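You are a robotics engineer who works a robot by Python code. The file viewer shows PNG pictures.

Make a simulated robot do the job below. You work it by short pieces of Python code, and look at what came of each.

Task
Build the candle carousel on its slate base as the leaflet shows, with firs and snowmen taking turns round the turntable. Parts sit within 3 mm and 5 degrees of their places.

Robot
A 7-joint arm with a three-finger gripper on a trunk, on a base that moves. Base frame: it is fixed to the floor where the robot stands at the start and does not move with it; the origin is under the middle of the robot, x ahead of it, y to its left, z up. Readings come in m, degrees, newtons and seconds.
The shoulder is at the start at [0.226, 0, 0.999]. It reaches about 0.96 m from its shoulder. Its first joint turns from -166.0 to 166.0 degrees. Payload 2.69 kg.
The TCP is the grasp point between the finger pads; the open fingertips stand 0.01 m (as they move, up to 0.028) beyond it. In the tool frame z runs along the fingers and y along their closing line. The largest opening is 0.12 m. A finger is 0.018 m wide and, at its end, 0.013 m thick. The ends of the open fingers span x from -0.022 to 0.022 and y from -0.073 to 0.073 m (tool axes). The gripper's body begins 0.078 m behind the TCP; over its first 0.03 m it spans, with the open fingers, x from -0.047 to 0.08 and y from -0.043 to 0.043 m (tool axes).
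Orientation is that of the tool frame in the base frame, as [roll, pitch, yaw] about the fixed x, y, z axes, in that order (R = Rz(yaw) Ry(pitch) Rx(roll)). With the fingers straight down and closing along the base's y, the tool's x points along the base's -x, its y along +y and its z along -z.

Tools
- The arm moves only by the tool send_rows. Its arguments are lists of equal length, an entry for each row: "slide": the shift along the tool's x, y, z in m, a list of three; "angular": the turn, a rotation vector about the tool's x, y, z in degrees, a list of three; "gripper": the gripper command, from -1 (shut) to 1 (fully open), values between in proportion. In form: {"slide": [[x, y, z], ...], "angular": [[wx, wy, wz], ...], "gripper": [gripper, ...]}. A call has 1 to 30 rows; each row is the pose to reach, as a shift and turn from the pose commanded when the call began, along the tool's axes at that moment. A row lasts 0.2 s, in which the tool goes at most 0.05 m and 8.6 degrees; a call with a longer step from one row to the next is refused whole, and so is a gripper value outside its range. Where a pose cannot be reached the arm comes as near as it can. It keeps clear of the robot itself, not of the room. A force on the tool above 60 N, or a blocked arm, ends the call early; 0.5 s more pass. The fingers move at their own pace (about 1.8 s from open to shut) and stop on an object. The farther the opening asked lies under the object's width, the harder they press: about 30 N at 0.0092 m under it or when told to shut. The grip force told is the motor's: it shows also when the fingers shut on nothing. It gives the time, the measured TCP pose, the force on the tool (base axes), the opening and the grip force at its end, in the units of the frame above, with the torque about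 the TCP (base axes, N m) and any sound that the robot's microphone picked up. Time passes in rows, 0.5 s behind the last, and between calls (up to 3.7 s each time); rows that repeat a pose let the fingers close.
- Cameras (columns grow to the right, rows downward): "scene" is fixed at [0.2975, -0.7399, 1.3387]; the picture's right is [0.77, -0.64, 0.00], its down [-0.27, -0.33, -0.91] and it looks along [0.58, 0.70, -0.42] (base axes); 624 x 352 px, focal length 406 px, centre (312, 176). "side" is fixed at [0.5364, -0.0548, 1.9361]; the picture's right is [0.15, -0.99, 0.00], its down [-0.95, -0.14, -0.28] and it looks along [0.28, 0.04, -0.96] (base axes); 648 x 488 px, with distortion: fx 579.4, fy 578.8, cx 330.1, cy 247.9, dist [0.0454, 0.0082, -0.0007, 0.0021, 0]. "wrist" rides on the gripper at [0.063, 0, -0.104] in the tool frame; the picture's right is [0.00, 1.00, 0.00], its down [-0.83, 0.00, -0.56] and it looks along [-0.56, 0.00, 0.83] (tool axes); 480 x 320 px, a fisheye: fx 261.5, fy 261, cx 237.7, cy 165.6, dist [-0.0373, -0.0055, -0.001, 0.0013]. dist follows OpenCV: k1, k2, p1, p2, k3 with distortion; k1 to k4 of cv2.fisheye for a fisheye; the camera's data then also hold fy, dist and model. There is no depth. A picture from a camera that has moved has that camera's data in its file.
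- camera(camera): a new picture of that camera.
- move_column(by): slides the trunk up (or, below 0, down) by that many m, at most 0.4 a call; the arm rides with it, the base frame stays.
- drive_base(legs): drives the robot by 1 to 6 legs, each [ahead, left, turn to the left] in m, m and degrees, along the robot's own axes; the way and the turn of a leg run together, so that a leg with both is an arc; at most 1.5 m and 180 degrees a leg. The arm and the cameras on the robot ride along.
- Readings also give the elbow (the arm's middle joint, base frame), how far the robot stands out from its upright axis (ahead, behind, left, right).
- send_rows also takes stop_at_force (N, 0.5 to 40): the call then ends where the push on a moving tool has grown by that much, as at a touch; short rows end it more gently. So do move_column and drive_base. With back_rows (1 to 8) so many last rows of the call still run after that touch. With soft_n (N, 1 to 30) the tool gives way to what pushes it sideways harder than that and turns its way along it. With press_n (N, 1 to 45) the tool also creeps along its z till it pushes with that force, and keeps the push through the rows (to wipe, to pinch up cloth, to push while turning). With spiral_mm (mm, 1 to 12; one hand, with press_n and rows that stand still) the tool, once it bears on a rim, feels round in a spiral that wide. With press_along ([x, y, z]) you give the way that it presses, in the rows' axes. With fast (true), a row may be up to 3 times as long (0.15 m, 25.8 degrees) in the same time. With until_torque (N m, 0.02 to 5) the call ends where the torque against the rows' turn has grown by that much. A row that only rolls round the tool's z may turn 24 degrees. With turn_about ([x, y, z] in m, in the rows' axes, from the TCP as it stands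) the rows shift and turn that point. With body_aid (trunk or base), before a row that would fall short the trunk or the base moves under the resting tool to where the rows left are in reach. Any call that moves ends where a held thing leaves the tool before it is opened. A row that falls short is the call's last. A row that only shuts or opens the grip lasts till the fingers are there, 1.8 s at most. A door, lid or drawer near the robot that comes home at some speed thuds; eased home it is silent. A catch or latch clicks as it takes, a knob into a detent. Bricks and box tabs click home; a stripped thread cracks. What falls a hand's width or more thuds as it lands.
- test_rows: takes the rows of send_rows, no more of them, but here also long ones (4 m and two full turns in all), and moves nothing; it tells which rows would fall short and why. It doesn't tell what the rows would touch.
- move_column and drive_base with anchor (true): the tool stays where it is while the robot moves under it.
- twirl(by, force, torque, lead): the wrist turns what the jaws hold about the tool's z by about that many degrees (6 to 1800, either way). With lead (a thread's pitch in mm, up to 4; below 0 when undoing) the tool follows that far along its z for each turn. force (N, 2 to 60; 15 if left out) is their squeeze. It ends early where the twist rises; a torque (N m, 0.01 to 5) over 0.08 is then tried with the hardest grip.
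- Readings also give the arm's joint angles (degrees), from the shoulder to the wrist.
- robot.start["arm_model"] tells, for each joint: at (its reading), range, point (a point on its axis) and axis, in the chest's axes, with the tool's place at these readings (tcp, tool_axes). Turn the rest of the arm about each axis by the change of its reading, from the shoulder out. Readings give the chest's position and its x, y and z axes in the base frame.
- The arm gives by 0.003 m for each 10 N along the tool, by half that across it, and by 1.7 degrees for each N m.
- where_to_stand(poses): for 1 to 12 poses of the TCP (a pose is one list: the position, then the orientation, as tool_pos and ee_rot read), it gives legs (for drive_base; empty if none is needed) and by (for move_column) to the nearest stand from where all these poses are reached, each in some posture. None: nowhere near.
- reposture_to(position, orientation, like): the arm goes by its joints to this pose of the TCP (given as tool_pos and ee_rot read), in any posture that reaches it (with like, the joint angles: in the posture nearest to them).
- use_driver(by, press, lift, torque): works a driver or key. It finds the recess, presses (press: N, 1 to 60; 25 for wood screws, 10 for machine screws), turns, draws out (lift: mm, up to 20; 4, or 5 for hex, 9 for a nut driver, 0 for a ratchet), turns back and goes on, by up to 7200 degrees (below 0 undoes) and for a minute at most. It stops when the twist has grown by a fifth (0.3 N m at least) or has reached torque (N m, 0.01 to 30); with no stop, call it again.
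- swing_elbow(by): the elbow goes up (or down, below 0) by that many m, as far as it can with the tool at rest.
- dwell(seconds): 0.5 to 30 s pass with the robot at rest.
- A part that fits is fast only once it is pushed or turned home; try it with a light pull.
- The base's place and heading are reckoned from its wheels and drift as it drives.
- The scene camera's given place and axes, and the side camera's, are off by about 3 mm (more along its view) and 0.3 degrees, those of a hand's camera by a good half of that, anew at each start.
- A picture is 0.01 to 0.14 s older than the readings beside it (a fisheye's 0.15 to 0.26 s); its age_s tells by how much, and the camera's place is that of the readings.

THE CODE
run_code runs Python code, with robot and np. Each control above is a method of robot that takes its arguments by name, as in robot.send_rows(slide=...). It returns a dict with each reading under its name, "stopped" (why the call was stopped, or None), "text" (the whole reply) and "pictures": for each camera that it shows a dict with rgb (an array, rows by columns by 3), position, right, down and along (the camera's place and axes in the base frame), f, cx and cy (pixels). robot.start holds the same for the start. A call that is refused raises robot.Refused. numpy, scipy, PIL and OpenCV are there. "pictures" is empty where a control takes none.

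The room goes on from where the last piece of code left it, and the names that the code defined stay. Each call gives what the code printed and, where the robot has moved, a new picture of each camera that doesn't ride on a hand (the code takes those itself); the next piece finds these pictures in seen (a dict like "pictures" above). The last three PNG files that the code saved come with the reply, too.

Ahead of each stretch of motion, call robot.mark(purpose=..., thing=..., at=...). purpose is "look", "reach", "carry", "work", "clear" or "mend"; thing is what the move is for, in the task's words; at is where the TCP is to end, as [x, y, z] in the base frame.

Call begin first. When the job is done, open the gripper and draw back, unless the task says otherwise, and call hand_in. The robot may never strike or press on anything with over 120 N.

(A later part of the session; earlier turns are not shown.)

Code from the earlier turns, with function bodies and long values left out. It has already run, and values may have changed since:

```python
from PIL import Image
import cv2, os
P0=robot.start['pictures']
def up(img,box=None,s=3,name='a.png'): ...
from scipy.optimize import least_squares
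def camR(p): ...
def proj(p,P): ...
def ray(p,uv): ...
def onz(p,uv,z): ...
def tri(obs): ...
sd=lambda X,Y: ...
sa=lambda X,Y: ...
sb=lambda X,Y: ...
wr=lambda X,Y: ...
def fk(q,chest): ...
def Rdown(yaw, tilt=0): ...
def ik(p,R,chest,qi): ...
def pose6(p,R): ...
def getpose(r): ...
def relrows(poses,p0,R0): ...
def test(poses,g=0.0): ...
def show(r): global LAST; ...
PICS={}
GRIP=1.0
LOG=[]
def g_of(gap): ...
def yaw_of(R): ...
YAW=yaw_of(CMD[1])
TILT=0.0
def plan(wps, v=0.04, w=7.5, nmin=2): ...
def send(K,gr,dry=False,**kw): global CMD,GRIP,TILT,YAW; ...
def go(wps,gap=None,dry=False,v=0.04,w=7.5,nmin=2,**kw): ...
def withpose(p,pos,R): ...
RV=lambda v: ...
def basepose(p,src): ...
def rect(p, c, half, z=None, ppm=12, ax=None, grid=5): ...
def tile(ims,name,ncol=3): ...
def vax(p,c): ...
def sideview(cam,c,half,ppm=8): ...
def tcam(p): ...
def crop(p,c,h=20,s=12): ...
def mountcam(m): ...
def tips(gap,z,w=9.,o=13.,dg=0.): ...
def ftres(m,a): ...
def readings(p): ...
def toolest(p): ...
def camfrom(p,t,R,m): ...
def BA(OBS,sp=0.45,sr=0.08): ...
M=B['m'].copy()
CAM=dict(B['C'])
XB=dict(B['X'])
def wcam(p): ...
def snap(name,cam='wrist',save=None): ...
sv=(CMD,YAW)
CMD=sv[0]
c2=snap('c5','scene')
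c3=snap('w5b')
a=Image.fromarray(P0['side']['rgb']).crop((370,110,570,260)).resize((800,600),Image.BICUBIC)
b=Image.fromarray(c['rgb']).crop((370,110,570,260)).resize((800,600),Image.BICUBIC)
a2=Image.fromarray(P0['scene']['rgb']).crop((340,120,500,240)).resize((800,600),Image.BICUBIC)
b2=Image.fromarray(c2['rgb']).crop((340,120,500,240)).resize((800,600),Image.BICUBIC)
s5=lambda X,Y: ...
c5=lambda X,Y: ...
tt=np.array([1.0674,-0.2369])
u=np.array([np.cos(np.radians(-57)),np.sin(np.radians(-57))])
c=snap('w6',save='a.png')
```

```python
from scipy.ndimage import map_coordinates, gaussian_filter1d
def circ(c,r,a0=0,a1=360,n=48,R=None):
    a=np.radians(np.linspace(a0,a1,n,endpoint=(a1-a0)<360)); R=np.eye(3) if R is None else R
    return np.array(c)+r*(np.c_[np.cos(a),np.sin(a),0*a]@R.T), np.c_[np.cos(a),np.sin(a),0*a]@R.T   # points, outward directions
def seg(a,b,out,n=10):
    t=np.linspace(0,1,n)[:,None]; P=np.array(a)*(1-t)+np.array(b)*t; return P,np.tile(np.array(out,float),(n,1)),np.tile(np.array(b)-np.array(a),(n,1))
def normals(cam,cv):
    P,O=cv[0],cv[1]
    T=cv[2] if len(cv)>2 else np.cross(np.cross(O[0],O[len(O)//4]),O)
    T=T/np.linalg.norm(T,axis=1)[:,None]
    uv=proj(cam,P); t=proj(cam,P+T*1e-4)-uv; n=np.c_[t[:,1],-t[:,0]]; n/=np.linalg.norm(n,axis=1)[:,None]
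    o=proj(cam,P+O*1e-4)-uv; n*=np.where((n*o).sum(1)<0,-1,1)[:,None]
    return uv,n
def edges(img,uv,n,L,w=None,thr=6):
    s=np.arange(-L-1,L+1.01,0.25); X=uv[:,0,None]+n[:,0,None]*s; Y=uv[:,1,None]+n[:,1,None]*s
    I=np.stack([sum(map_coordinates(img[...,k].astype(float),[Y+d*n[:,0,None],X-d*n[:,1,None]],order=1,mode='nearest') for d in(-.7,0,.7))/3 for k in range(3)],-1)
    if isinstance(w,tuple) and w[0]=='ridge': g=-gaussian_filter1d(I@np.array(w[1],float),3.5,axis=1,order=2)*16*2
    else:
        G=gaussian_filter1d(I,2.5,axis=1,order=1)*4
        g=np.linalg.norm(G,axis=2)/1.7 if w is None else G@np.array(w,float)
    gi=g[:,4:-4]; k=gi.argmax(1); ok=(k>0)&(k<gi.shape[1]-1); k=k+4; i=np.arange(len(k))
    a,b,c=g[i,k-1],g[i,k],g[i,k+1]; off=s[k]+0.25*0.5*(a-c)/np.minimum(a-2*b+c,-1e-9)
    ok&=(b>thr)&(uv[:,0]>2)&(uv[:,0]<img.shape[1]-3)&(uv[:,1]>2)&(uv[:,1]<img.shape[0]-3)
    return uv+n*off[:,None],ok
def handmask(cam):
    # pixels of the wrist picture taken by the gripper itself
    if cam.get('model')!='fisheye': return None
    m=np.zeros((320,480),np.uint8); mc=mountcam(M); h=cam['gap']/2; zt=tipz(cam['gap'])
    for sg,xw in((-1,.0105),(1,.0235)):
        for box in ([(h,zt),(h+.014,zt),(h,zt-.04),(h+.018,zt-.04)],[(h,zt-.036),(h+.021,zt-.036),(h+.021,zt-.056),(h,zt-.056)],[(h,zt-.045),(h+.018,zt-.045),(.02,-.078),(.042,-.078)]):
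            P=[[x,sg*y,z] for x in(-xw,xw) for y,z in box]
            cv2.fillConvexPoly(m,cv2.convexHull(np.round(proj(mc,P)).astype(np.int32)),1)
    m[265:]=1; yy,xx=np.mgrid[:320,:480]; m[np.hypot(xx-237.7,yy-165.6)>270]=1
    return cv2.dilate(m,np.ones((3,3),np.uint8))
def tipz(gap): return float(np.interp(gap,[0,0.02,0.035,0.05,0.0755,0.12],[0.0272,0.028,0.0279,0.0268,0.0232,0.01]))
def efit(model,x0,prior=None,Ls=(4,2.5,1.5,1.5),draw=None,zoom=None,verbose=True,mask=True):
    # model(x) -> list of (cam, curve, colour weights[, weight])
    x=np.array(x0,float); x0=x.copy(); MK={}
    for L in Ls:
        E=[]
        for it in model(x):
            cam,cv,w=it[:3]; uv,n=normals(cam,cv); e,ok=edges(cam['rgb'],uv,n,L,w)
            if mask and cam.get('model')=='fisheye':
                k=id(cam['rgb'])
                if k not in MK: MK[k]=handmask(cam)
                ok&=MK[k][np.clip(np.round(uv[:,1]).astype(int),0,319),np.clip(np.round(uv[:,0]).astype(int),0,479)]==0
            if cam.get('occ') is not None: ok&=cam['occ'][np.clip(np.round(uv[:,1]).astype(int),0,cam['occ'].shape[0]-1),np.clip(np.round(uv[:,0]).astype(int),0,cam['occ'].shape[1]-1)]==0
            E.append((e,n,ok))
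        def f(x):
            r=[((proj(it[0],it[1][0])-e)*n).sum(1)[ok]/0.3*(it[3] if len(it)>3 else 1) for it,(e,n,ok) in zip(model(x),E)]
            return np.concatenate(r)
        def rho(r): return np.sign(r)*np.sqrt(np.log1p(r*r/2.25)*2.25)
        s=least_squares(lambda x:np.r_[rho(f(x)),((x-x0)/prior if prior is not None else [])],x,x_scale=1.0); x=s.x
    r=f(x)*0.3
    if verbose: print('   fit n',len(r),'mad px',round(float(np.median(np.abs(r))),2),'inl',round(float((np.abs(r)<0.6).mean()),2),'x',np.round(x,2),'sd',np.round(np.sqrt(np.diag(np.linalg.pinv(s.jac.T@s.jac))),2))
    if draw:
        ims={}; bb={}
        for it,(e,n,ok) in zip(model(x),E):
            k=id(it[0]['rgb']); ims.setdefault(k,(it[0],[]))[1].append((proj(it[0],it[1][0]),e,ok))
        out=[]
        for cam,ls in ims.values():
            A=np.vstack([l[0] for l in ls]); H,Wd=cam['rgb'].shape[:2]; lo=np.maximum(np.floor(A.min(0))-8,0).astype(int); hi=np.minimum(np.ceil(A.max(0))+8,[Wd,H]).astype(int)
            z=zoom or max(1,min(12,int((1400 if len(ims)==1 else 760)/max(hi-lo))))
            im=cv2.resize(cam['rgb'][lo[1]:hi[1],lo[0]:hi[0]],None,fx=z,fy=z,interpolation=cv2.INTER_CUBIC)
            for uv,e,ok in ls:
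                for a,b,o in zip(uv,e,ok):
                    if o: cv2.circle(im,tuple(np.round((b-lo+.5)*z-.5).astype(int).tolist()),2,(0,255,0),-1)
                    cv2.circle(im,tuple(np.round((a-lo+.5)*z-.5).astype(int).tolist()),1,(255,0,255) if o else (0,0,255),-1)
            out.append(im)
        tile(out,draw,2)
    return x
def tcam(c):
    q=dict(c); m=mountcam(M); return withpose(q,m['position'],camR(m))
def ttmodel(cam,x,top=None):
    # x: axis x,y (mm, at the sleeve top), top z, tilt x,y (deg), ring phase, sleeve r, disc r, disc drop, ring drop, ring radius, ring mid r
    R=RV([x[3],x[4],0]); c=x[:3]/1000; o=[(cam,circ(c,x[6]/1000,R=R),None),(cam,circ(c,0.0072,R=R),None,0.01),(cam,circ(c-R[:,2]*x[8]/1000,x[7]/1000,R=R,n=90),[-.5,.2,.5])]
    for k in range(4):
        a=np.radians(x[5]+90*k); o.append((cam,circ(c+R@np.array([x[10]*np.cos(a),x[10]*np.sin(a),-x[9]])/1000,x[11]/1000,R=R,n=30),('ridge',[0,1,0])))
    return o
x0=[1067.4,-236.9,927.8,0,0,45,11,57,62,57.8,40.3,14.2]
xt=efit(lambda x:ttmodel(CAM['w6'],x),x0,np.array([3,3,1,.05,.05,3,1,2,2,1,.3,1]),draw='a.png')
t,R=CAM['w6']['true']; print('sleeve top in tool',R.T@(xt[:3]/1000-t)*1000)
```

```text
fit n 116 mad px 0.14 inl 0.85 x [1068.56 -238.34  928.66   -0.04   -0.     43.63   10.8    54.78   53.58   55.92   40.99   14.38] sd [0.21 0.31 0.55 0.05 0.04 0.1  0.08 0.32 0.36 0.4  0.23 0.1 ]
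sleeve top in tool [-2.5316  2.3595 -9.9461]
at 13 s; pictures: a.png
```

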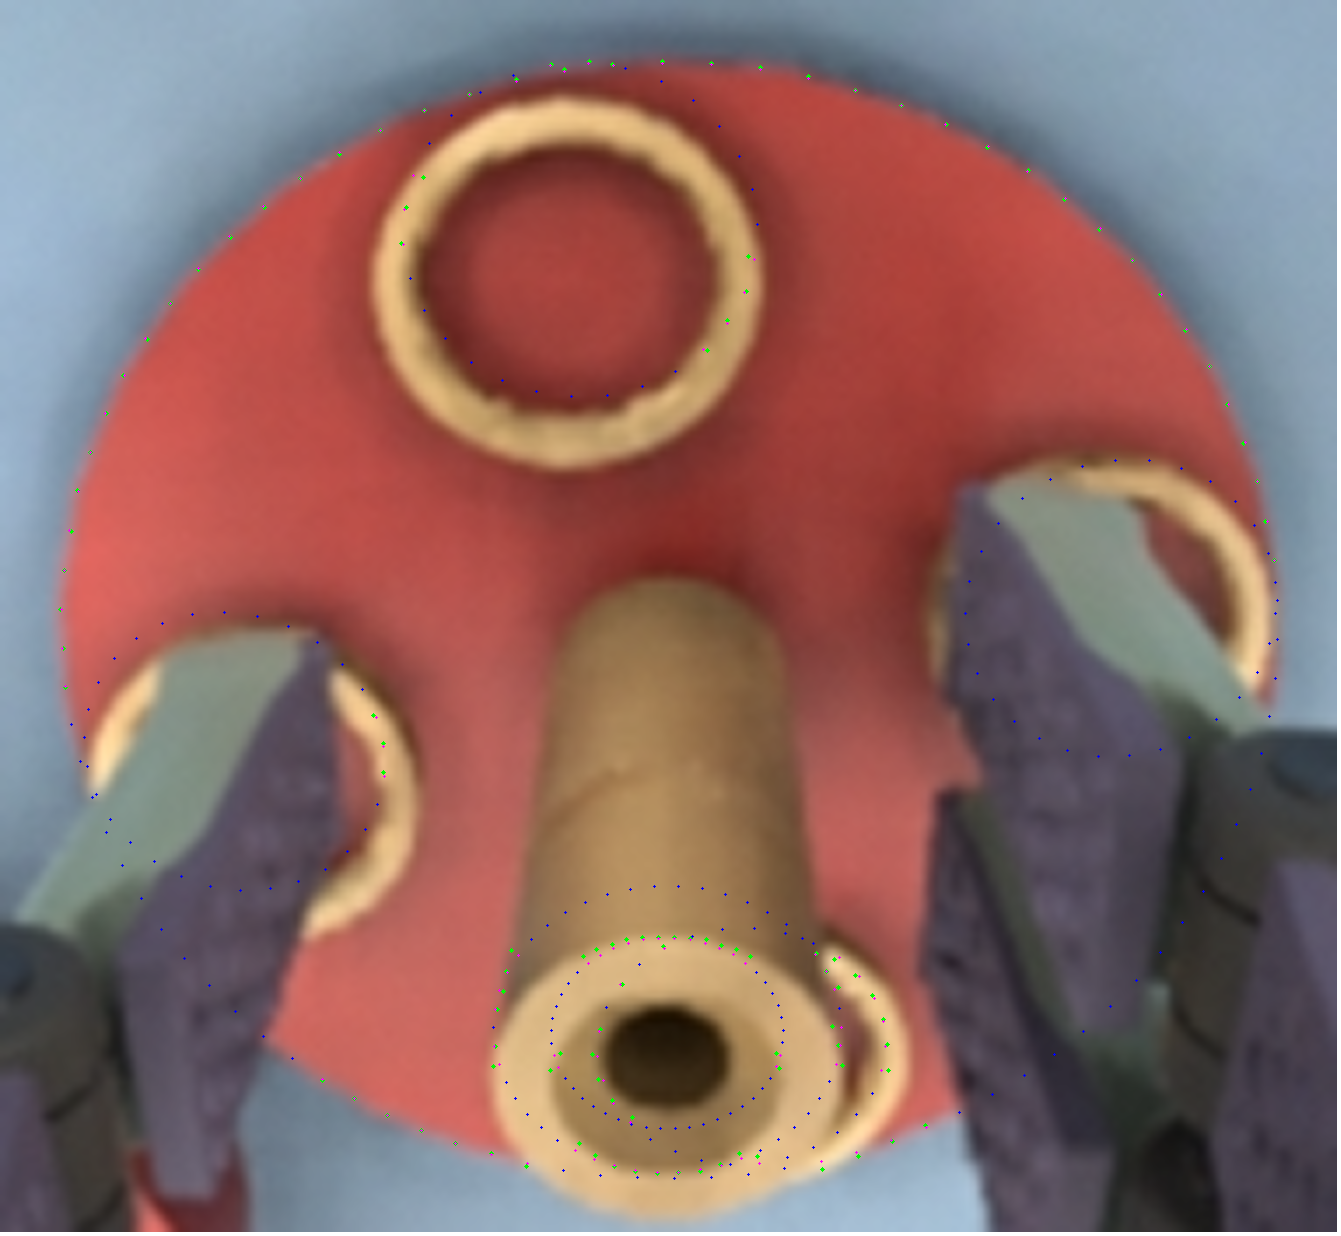

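```python
c=CAM['w6']
print(onz(c,wr(717,528),0.9277),onz(c,wr(675,187),0.870))
for k,uv in {'cand4':(136,336),'scr2':(52,114)}.items(): print(k,onz(c,wr(*uv),XB[k][2]),XB[k])
a=onz(c,wr(717,528),0.9277)*1000
x0=[a[0],a[1],927.8,0,0,45,11,57,62,57.8,40.3,14.2]
xt=efit(lambda x:ttmodel(CAM['w6'],x),x0,np.array([3,3,1,.05,.05,3,1,2,3,3,.3,1]),Ls=(6,4,2.5,1.5,1.5),draw='a.png')
t,R=CAM['w6']['true']; print('sleeve top in tool',R.T@(xt[:3]/1000-t)*1000)
x0=[1022.8,-165,927.8,0,0,45,11,57,62,57.8,40.3,14.2]
xt4=efit(lambda x:ttmodel(CAM['w4'],x),x0,np.array([3,3,1,.05,.05,3,1,2,3,3,.3,1]),Ls=(3,2.5,1.5,1.5),draw='b.png')
```

```text
[ 1.0705 -0.2416  0.9277] [ 1.0419 -0.2135  0.87  ]
cand4 [ 0.9377 -0.3072  0.874 ] [ 0.9373 -0.3085  0.874 ]
scr2 [ 0.8949 -0.2585  0.8818] [ 0.8965 -0.2588  0.8818]
   fit n 199 mad px 0.1 inl 0.97 x [1070.8  -241.81  928.23   -0.04    0.06   45.27   11.11   58.27   62.5    57.34   40.31   15.04] sd [0.22 0.34 0.55 0.04 0.04 0.06 0.07 0.34 0.41 0.37 0.24 0.09]
sleeve top in tool [-6.6712  2.3508 -9.5281]
   fit n 263 mad px 0.09 inl 0.98 x [1023.26 -165.23  927.77   -0.06   -0.01   44.59   11.19   58.54   63.21   57.37   40.2    14.42] sd [0.41 0.17 0.81 0.04 0.05 0.07 0.06 0.25 0.37 0.31 0.17 0.07]
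at 13 s; pictures: a.png, b.png
```

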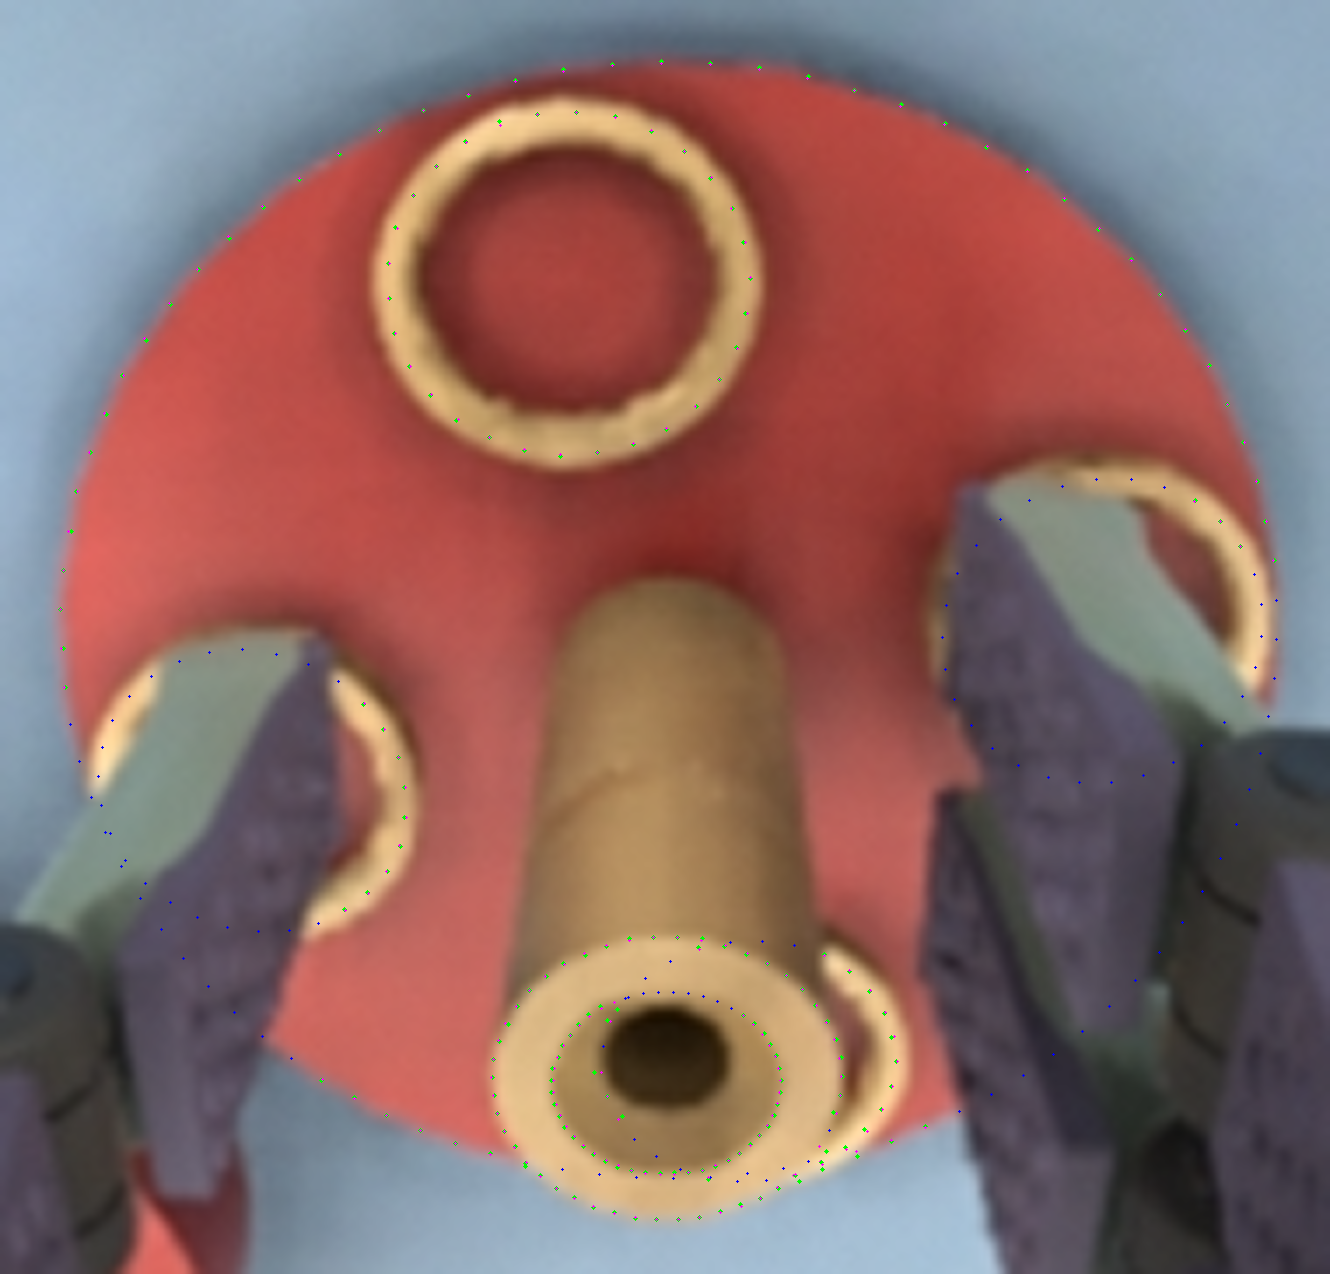

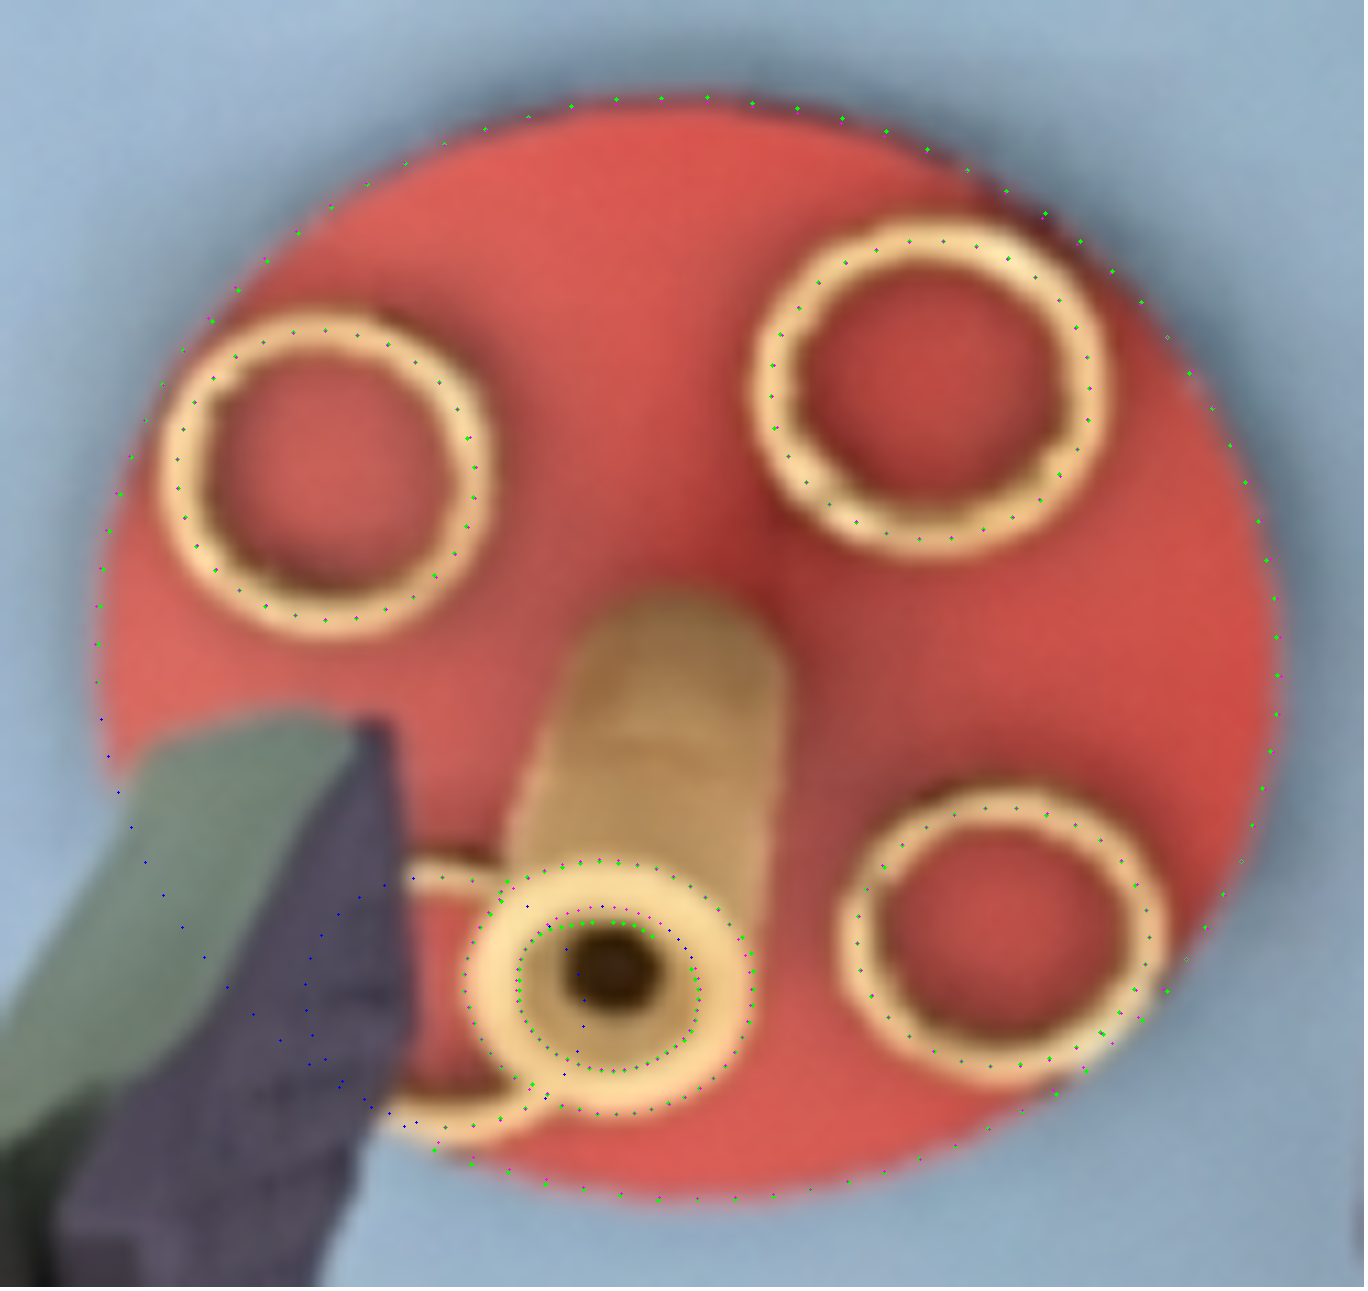

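```python
def shift_grip(d,gap,dyaw=0,nm=2,hold=2,pre=None,dry=False):
    p=CMD[0]+np.array(d); K=[np.r_[CMD[0]+np.array(d)*min(1,(i+1)/max(1,nm-1)),YAW+dyaw*min(1,(i+1)/max(1,nm-1)),TILT] for i in range(nm)]+[np.r_[p,YAW+dyaw,TILT]]*hold
    return send(np.array(K),[GRIP if pre is None else g_of(pre)]*nm+[g_of(gap)]*hold,dry)
d=R@np.array([-6.67,2.35-0.3,0])/1000; d[2]=0
print(d,shift_grip(d,0.011,dry=True))
r=shift_grip(d,0.011,pre=0.04)
c=snap('w7')
TTD=xt.copy()
def ttfit(c,x0,draw=None,Ls=(6,4,2.5,1.5,1.5)):
    x=TTD.copy(); x[:6]=x0
    return efit(lambda x:ttmodel(c,x),x,np.array([3,3,1,1,1,3,.05,.1,.1,.1,.05,.3]),Ls=Ls,draw=draw)
t,R=c['true']
xt=ttfit(c,[t[0]*1000,t[1]*1000,928.2,0,0,45.3],'a.png')
print('sleeve top in tool',R.T@(xt[:3]/1000-t)*1000,'axis in tool',R.T@RV([xt[3],xt[4],0])[:,2])
```

```text
[ 0.0054 -0.0045  0.    ] every row is in reach
t 15.1 stop None p [1.0702, -0.243, 0.9182] rot [-179.9, 0.3, 122.9] F [-0.4, 0.0, 0.1] M [0.01, 0.0, 0.0] gap 0.0215 gf 30.4 q [28.8, 100.6, 93.9, 25.3, -98.3, -97.7, 28.3] chest z 1.0368
    mean force: [0.2, -0.04, 0.28] | joints allow a turn about the tool's z of: [140.0, -200.0]
    meas-cmd mm [-3.1 -2.4 -0.8] deg [-0.31 -0.08 -0.1 ]
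     w7 est-cmd mm [-2.7 -2.  -0.2] deg [-0.28 -0.05 -0.1 ]
   fit n 189 mad px 0.11 inl 0.96 x [1069.82 -241.33  927.71   -0.22    0.03   45.51   11.07   58.32   62.42   57.43   40.29   15.03] sd [0.09 0.1  0.16 0.06 0.08 0.06 0.03 0.06 0.09 0.08 0.04 0.03]
sleeve top in tool [ 1.3919  0.0941 -8.8971] axis in tool [-0.0016  0.0006 -1.    ]
at 15 s; pictures: scene, side, a.png
```

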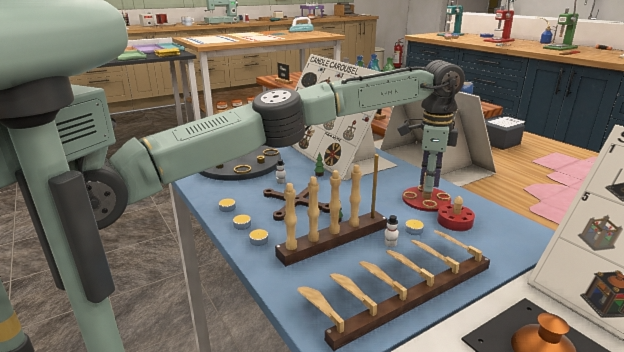

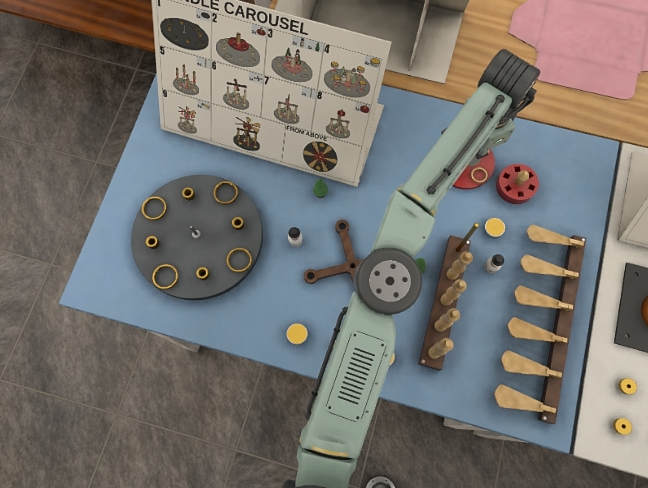

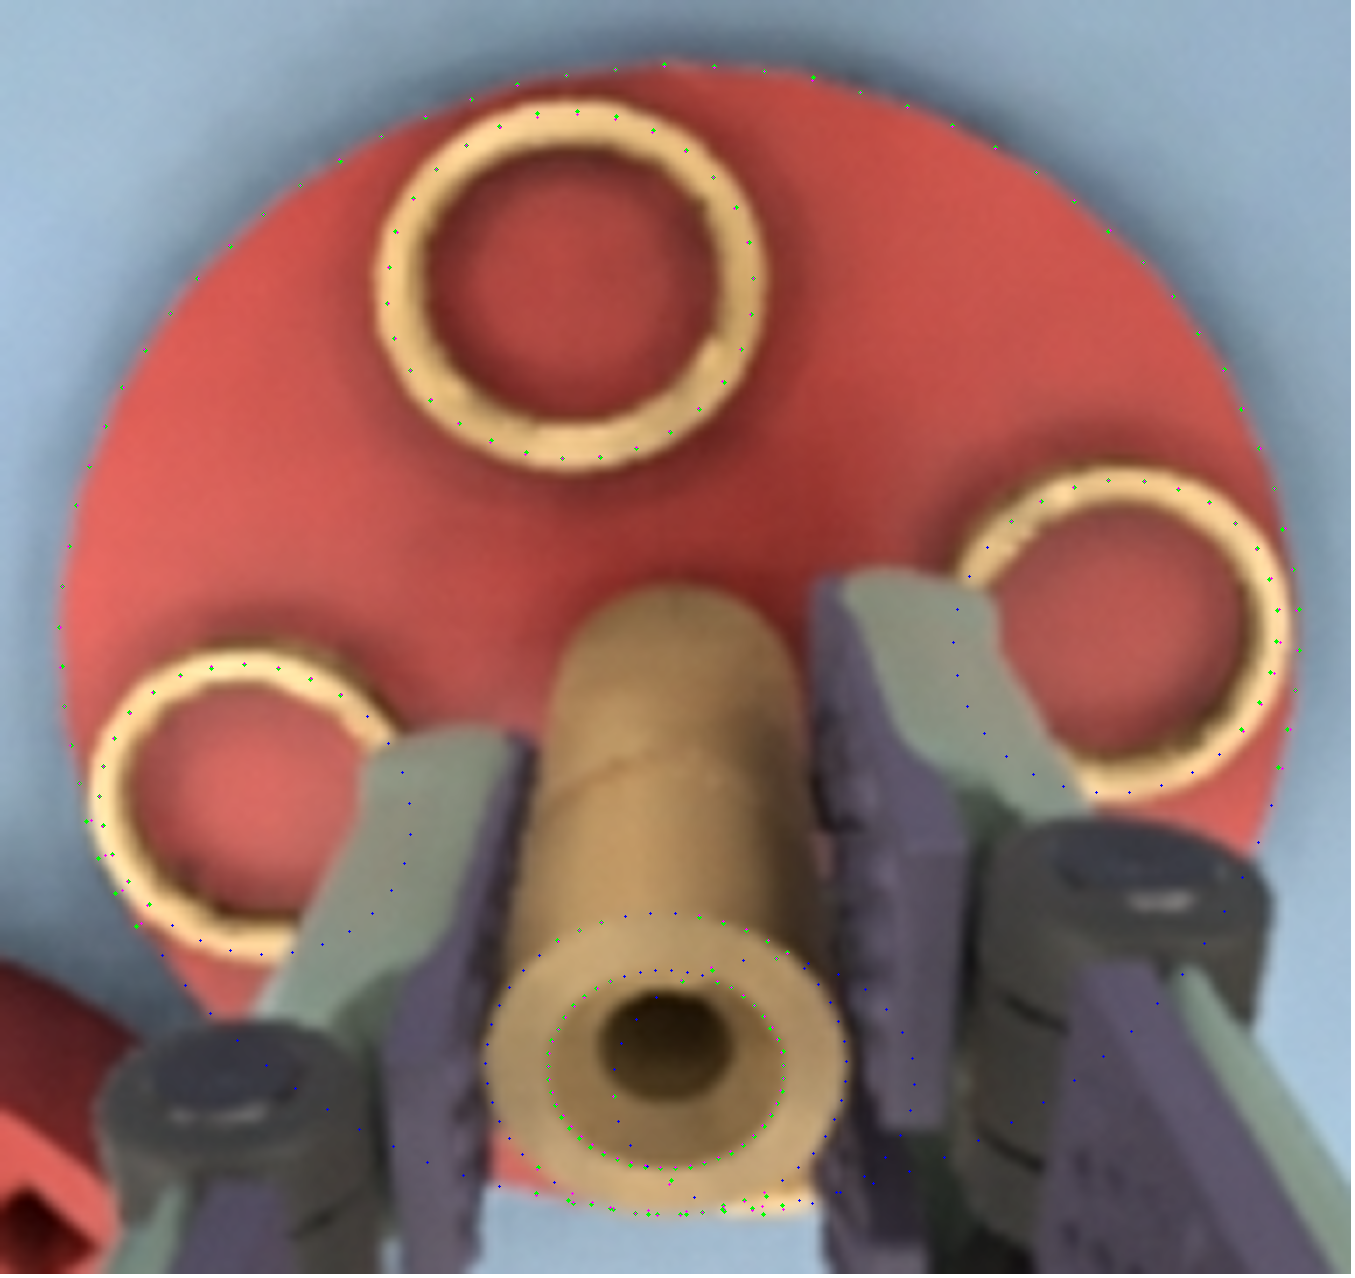

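```python
def delta(cam,d):
    t,R=cam['true']; q=camfrom(cam,t+d[:3]/1000,RV(d[3:])@R,M); q['true']=(t+d[:3]/1000,RV(d[3:])@R); return q
def deltaF(cam,d):
    c0=np.array([0.835,0.256,0.9]); return withpose(cam,c0+RV(d[3:])@(cam['position']-c0)+d[:3]/1000,RV(d[3:])@camR(cam))
def slatemodel(cam,s,parts='srdp',ns=24):
    cx,cy,zt,ph,Rs,zs,rso,rsi,Rr,zr,rm,Rd,zw,rw=s; o=[]
    for k in range(4):
        a=np.radians(ph+90*k); c=np.array([cx+Rs*np.cos(a),cy+Rs*np.sin(a),zs])/1000
        if 's' in parts: o+=[(cam,circ(c,rso/1000,n=ns),[-.7,-.3,.3]),(cam,circ(c,rsi/1000,n=ns*2//3),[.7,.3,-.3],0.5)]
        a+=np.pi/4; c=np.array([cx+Rr*np.cos(a),cy+Rr*np.sin(a),zr])/1000
        if 'r' in parts: o.append((cam,circ(c,rm/1000,n=ns*3//2),('ridge',[1,.3,-.5]),0.7))
    if 'd' in parts:
        d=np.array([cx,cy])/1000-cam['position'][:2]; a=np.degrees(np.arctan2(d[1],d[0]))
        hw=180 if np.linalg.norm(d)<Rd/1000 else 180-np.degrees(np.arccos(Rd/1000/np.linalg.norm(d)))-8
        o.append((cam,circ(np.array([cx,cy,zt])/1000,Rd/1000,a-hw,a+hw,n=ns*3),[-.3,.1,.8]))
    if 'p' in parts: o.append((cam,circ(np.array([cx,cy,zw])/1000,rw/1000,n=20),[-.33,-.33,-.33],0.5))
    return o
for n in('w1','w2','w3','w4'): CAM[n]=wcam(PICS[n])
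s0=np.array([835.8,255.9,875,21.8,82,890.6,11,6.3,99,879.5,21.8,127,878.5,8.3])
ns=['w1','w2','w3']
def mdl(x):
    o=[]
    for i,n in enumerate(ns): o+=slatemodel(delta(CAM[n],x[14+6*i:20+6*i]),x[:14])
    return o+slatemodel(deltaF(CAM['side'],x[32:38]),x[:14],'srd')
pr=np.r_[[3,3,3,2,2,2,.5,.5,2,2,1,3,2,1],([.33]*3+[.06]*3)*3,[1.5]*3+[.1]*3]
x=efit(mdl,np.r_[s0,np.zeros(24)],pr,Ls=(2.5,2,1.5,1.2),draw='a.png')
SL=x[:14].copy()
```

```text
fit n 1180 mad px 0.07 inl 0.99 x [836.13 256.53 874.15  21.99  82.15 891.44  10.72   6.05  99.18 881.17  21.52 125.34 878.46   8.15   0.05   0.46  -0.01   0.04   0.06   0.09  -0.14  -0.56
   0.14   0.05   0.04   0.04   0.06   0.06  -0.2   -0.01   0.    -0.09   0.56   0.81   0.22   0.11  -0.11  -0.04] sd [0.28 0.22 0.4  0.04 0.1  0.35 0.03 0.07 0.12 0.36 0.04 0.16 0.43 0.12 0.27 0.26 0.27 0.05 0.04 0.04 0.22 0.22 0.24 0.04 0.04 0.04 0.26 0.25 0.25 0.04 0.04
 0.04 0.3  0.37 0.98 0.08 0.08 0.05]
at 15 s; pictures: a.png
```

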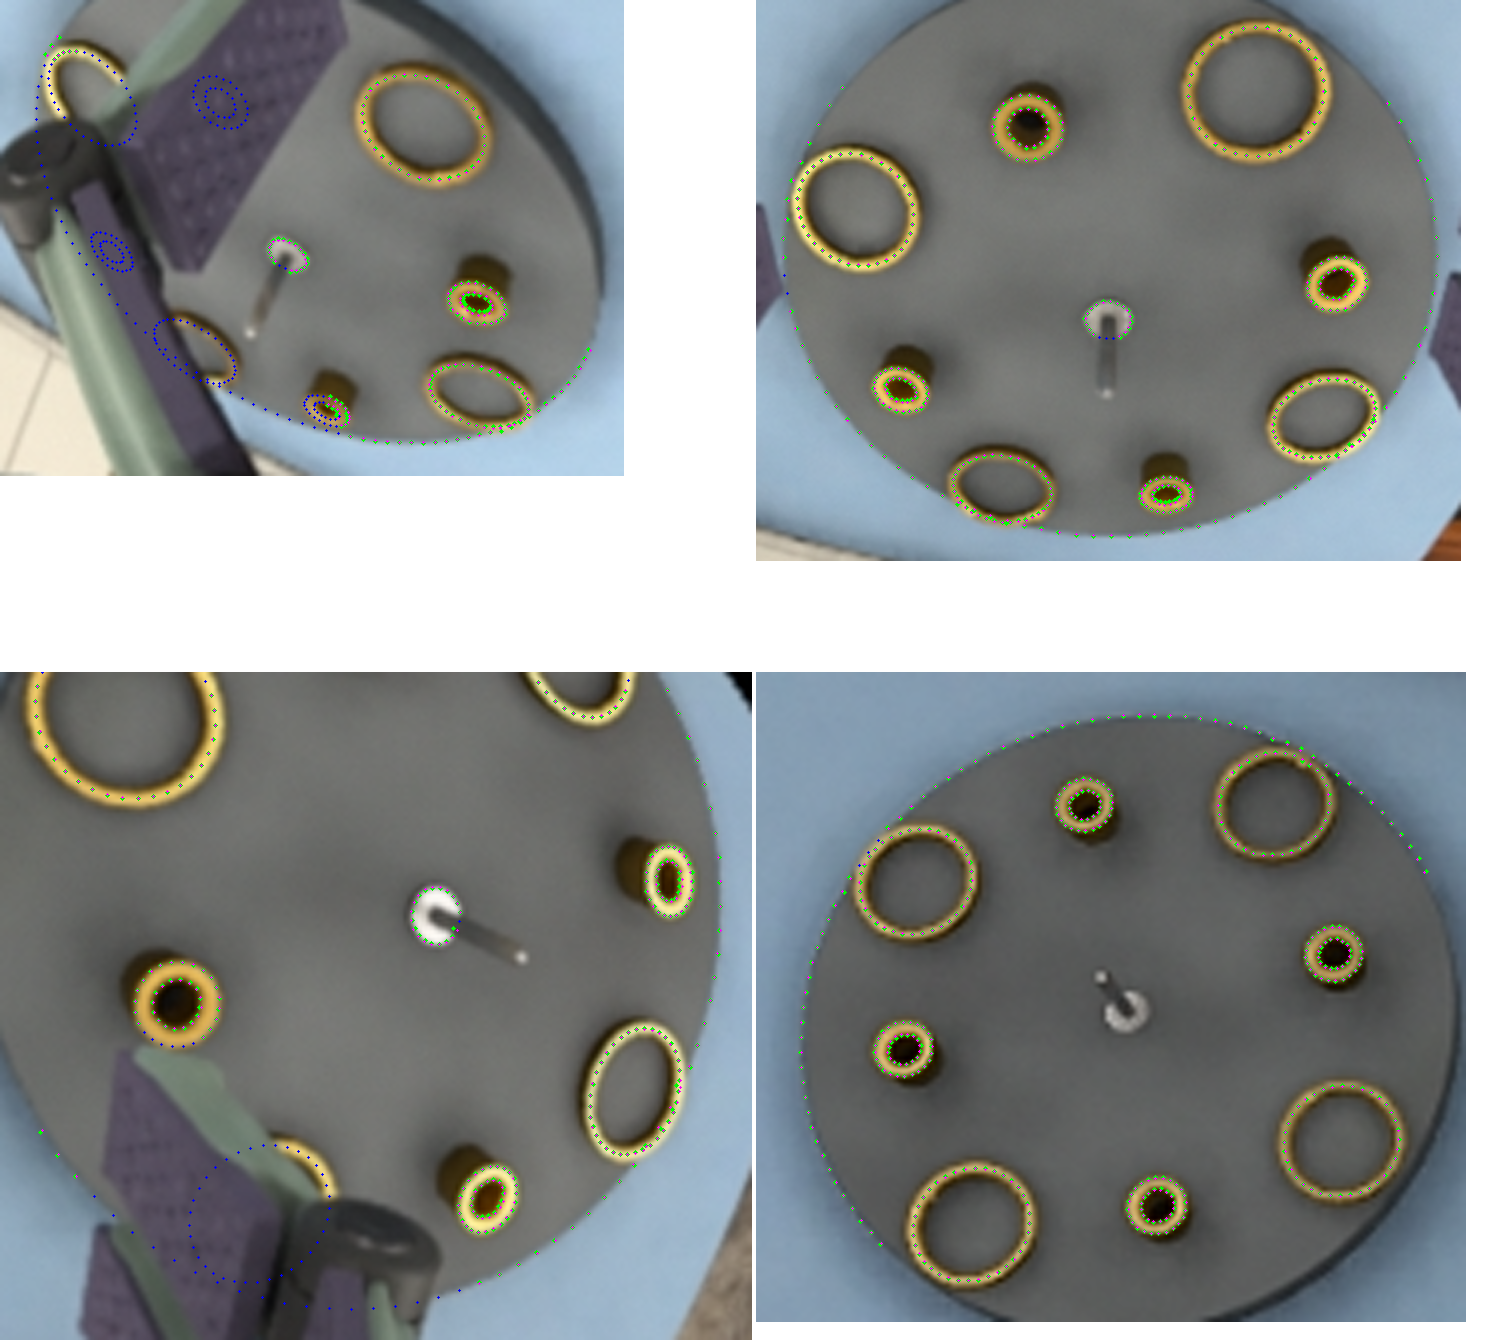

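```python
CAM['side']=deltaF(CAM['side'],x[32:38])
f2=lambda a,b:tri([(CAM['side'],np.array([140+a[0]/6-.5,a[1]/6-.5])),(CAM['scene'],np.array([260+b[0]/8-.5,40+b[1]/8-.5]))])[0]
LT,LR,LL=f2((1510,252),(1065,292)),f2((1307,1117),(662,1122)),f2((126,772),(118,762)); print(LT,LR,LL)
e1=(LR-LL)/np.linalg.norm(LR-LL); e2=LR-LT; e2-=e1*(e2@e1); e2/=np.linalg.norm(e2); lc=(LL+LT)/2
Image.fromarray(rect(CAM['side'],lc-e2*0.06,(215,75),ppm=3.6,ax=(e1,e2),grid=0)).save('a.png')
tile([rect(CAM['w4'],lc+e1*0.135+e2*0.10,50,ppm=7,ax=(e1,e2),grid=0),rect(CAM['w3'],lc+e1*0.135+e2*0.10,50,ppm=7,ax=(e1,e2),grid=0),rect(CAM['w3'],lc-e1*0.02+e2*0.10,50,ppm=7,ax=(e1,e2),grid=0),rect(CAM['w4'],lc+e1*0.15+e2*0.0,50,ppm=7,ax=(e1,e2),grid=0)],'b.png',2)
```

```text
[ 1.1346 -0.0573  1.1215] [ 0.9872 -0.035   0.8606] [1.0531 0.3818 0.8602]
at 15 s; pictures: a.png, b.png
```

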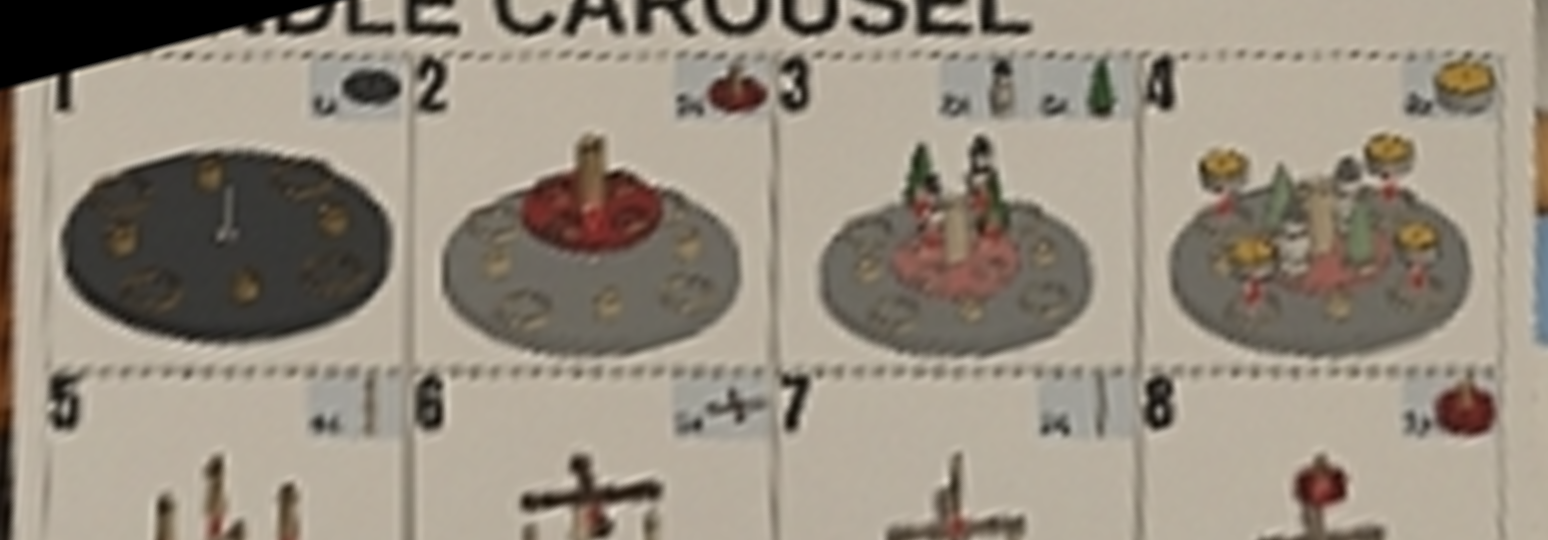

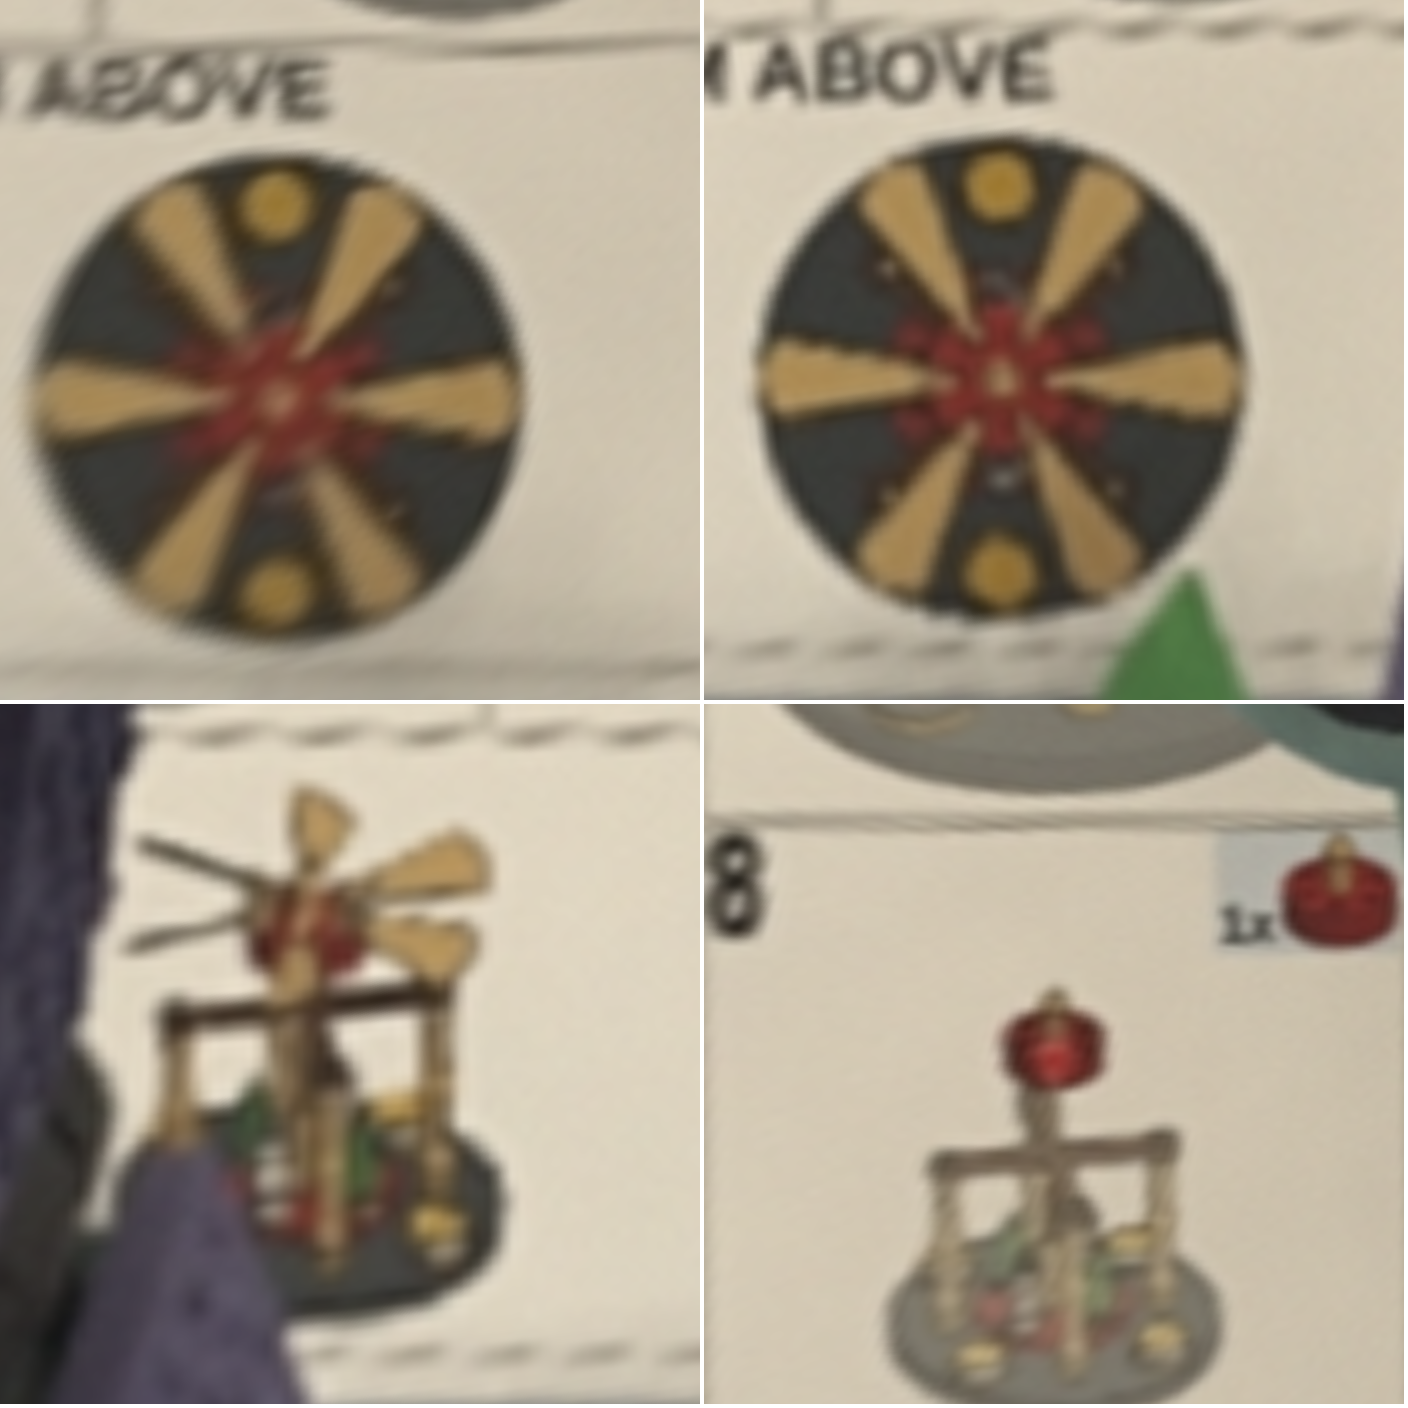

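```python
C0=SL[:2]/1000
def tdir(yaw): R=Rdown(yaw); return R
held=np.array([1.39,0.1,0])/1000
yf=-35.5; tgt=np.r_[C0,0.991]-Rdown(yf)@held-np.array([-0.0013,0.0,0.0005])
wps=[([1.064,-0.236,0.943],-57),([1.005,-0.17,1.0],-52),([0.925,-0.02,1.02],-45),([0.85,0.2,1.015],-37),(tgt,yf)]
print(go(wps,dry=True))
robot.mark(purpose='carry',thing='turntable',at=[0.836,0.2565,0.94])
r=go(wps)
c=snap('w8',save='a.png')
```

```text
every row is in reach
t 19.1 stop None p [0.8373, 0.254, 0.9904] rot [-179.9, -0.1, 144.5] F [-0.2, 0.2, -0.8] M [0.0, -0.02, 0.01] gap 0.0215 gf 30.3 q [-53.8, 106.8, 79.0, 86.7, -106.5, -101.7, 25.0] chest z 1.0354
    joints allow a turn about the tool's z of: [150.0, -200.0]
    meas-cmd mm [-1.2 -1.6 -0.1] deg [-0.02  0.14  0.  ]
     w8 est-cmd mm [-1.7 -1.7  0.3] deg [-0.    0.21  0.04]
at 19 s; pictures: scene, side, a.png
```

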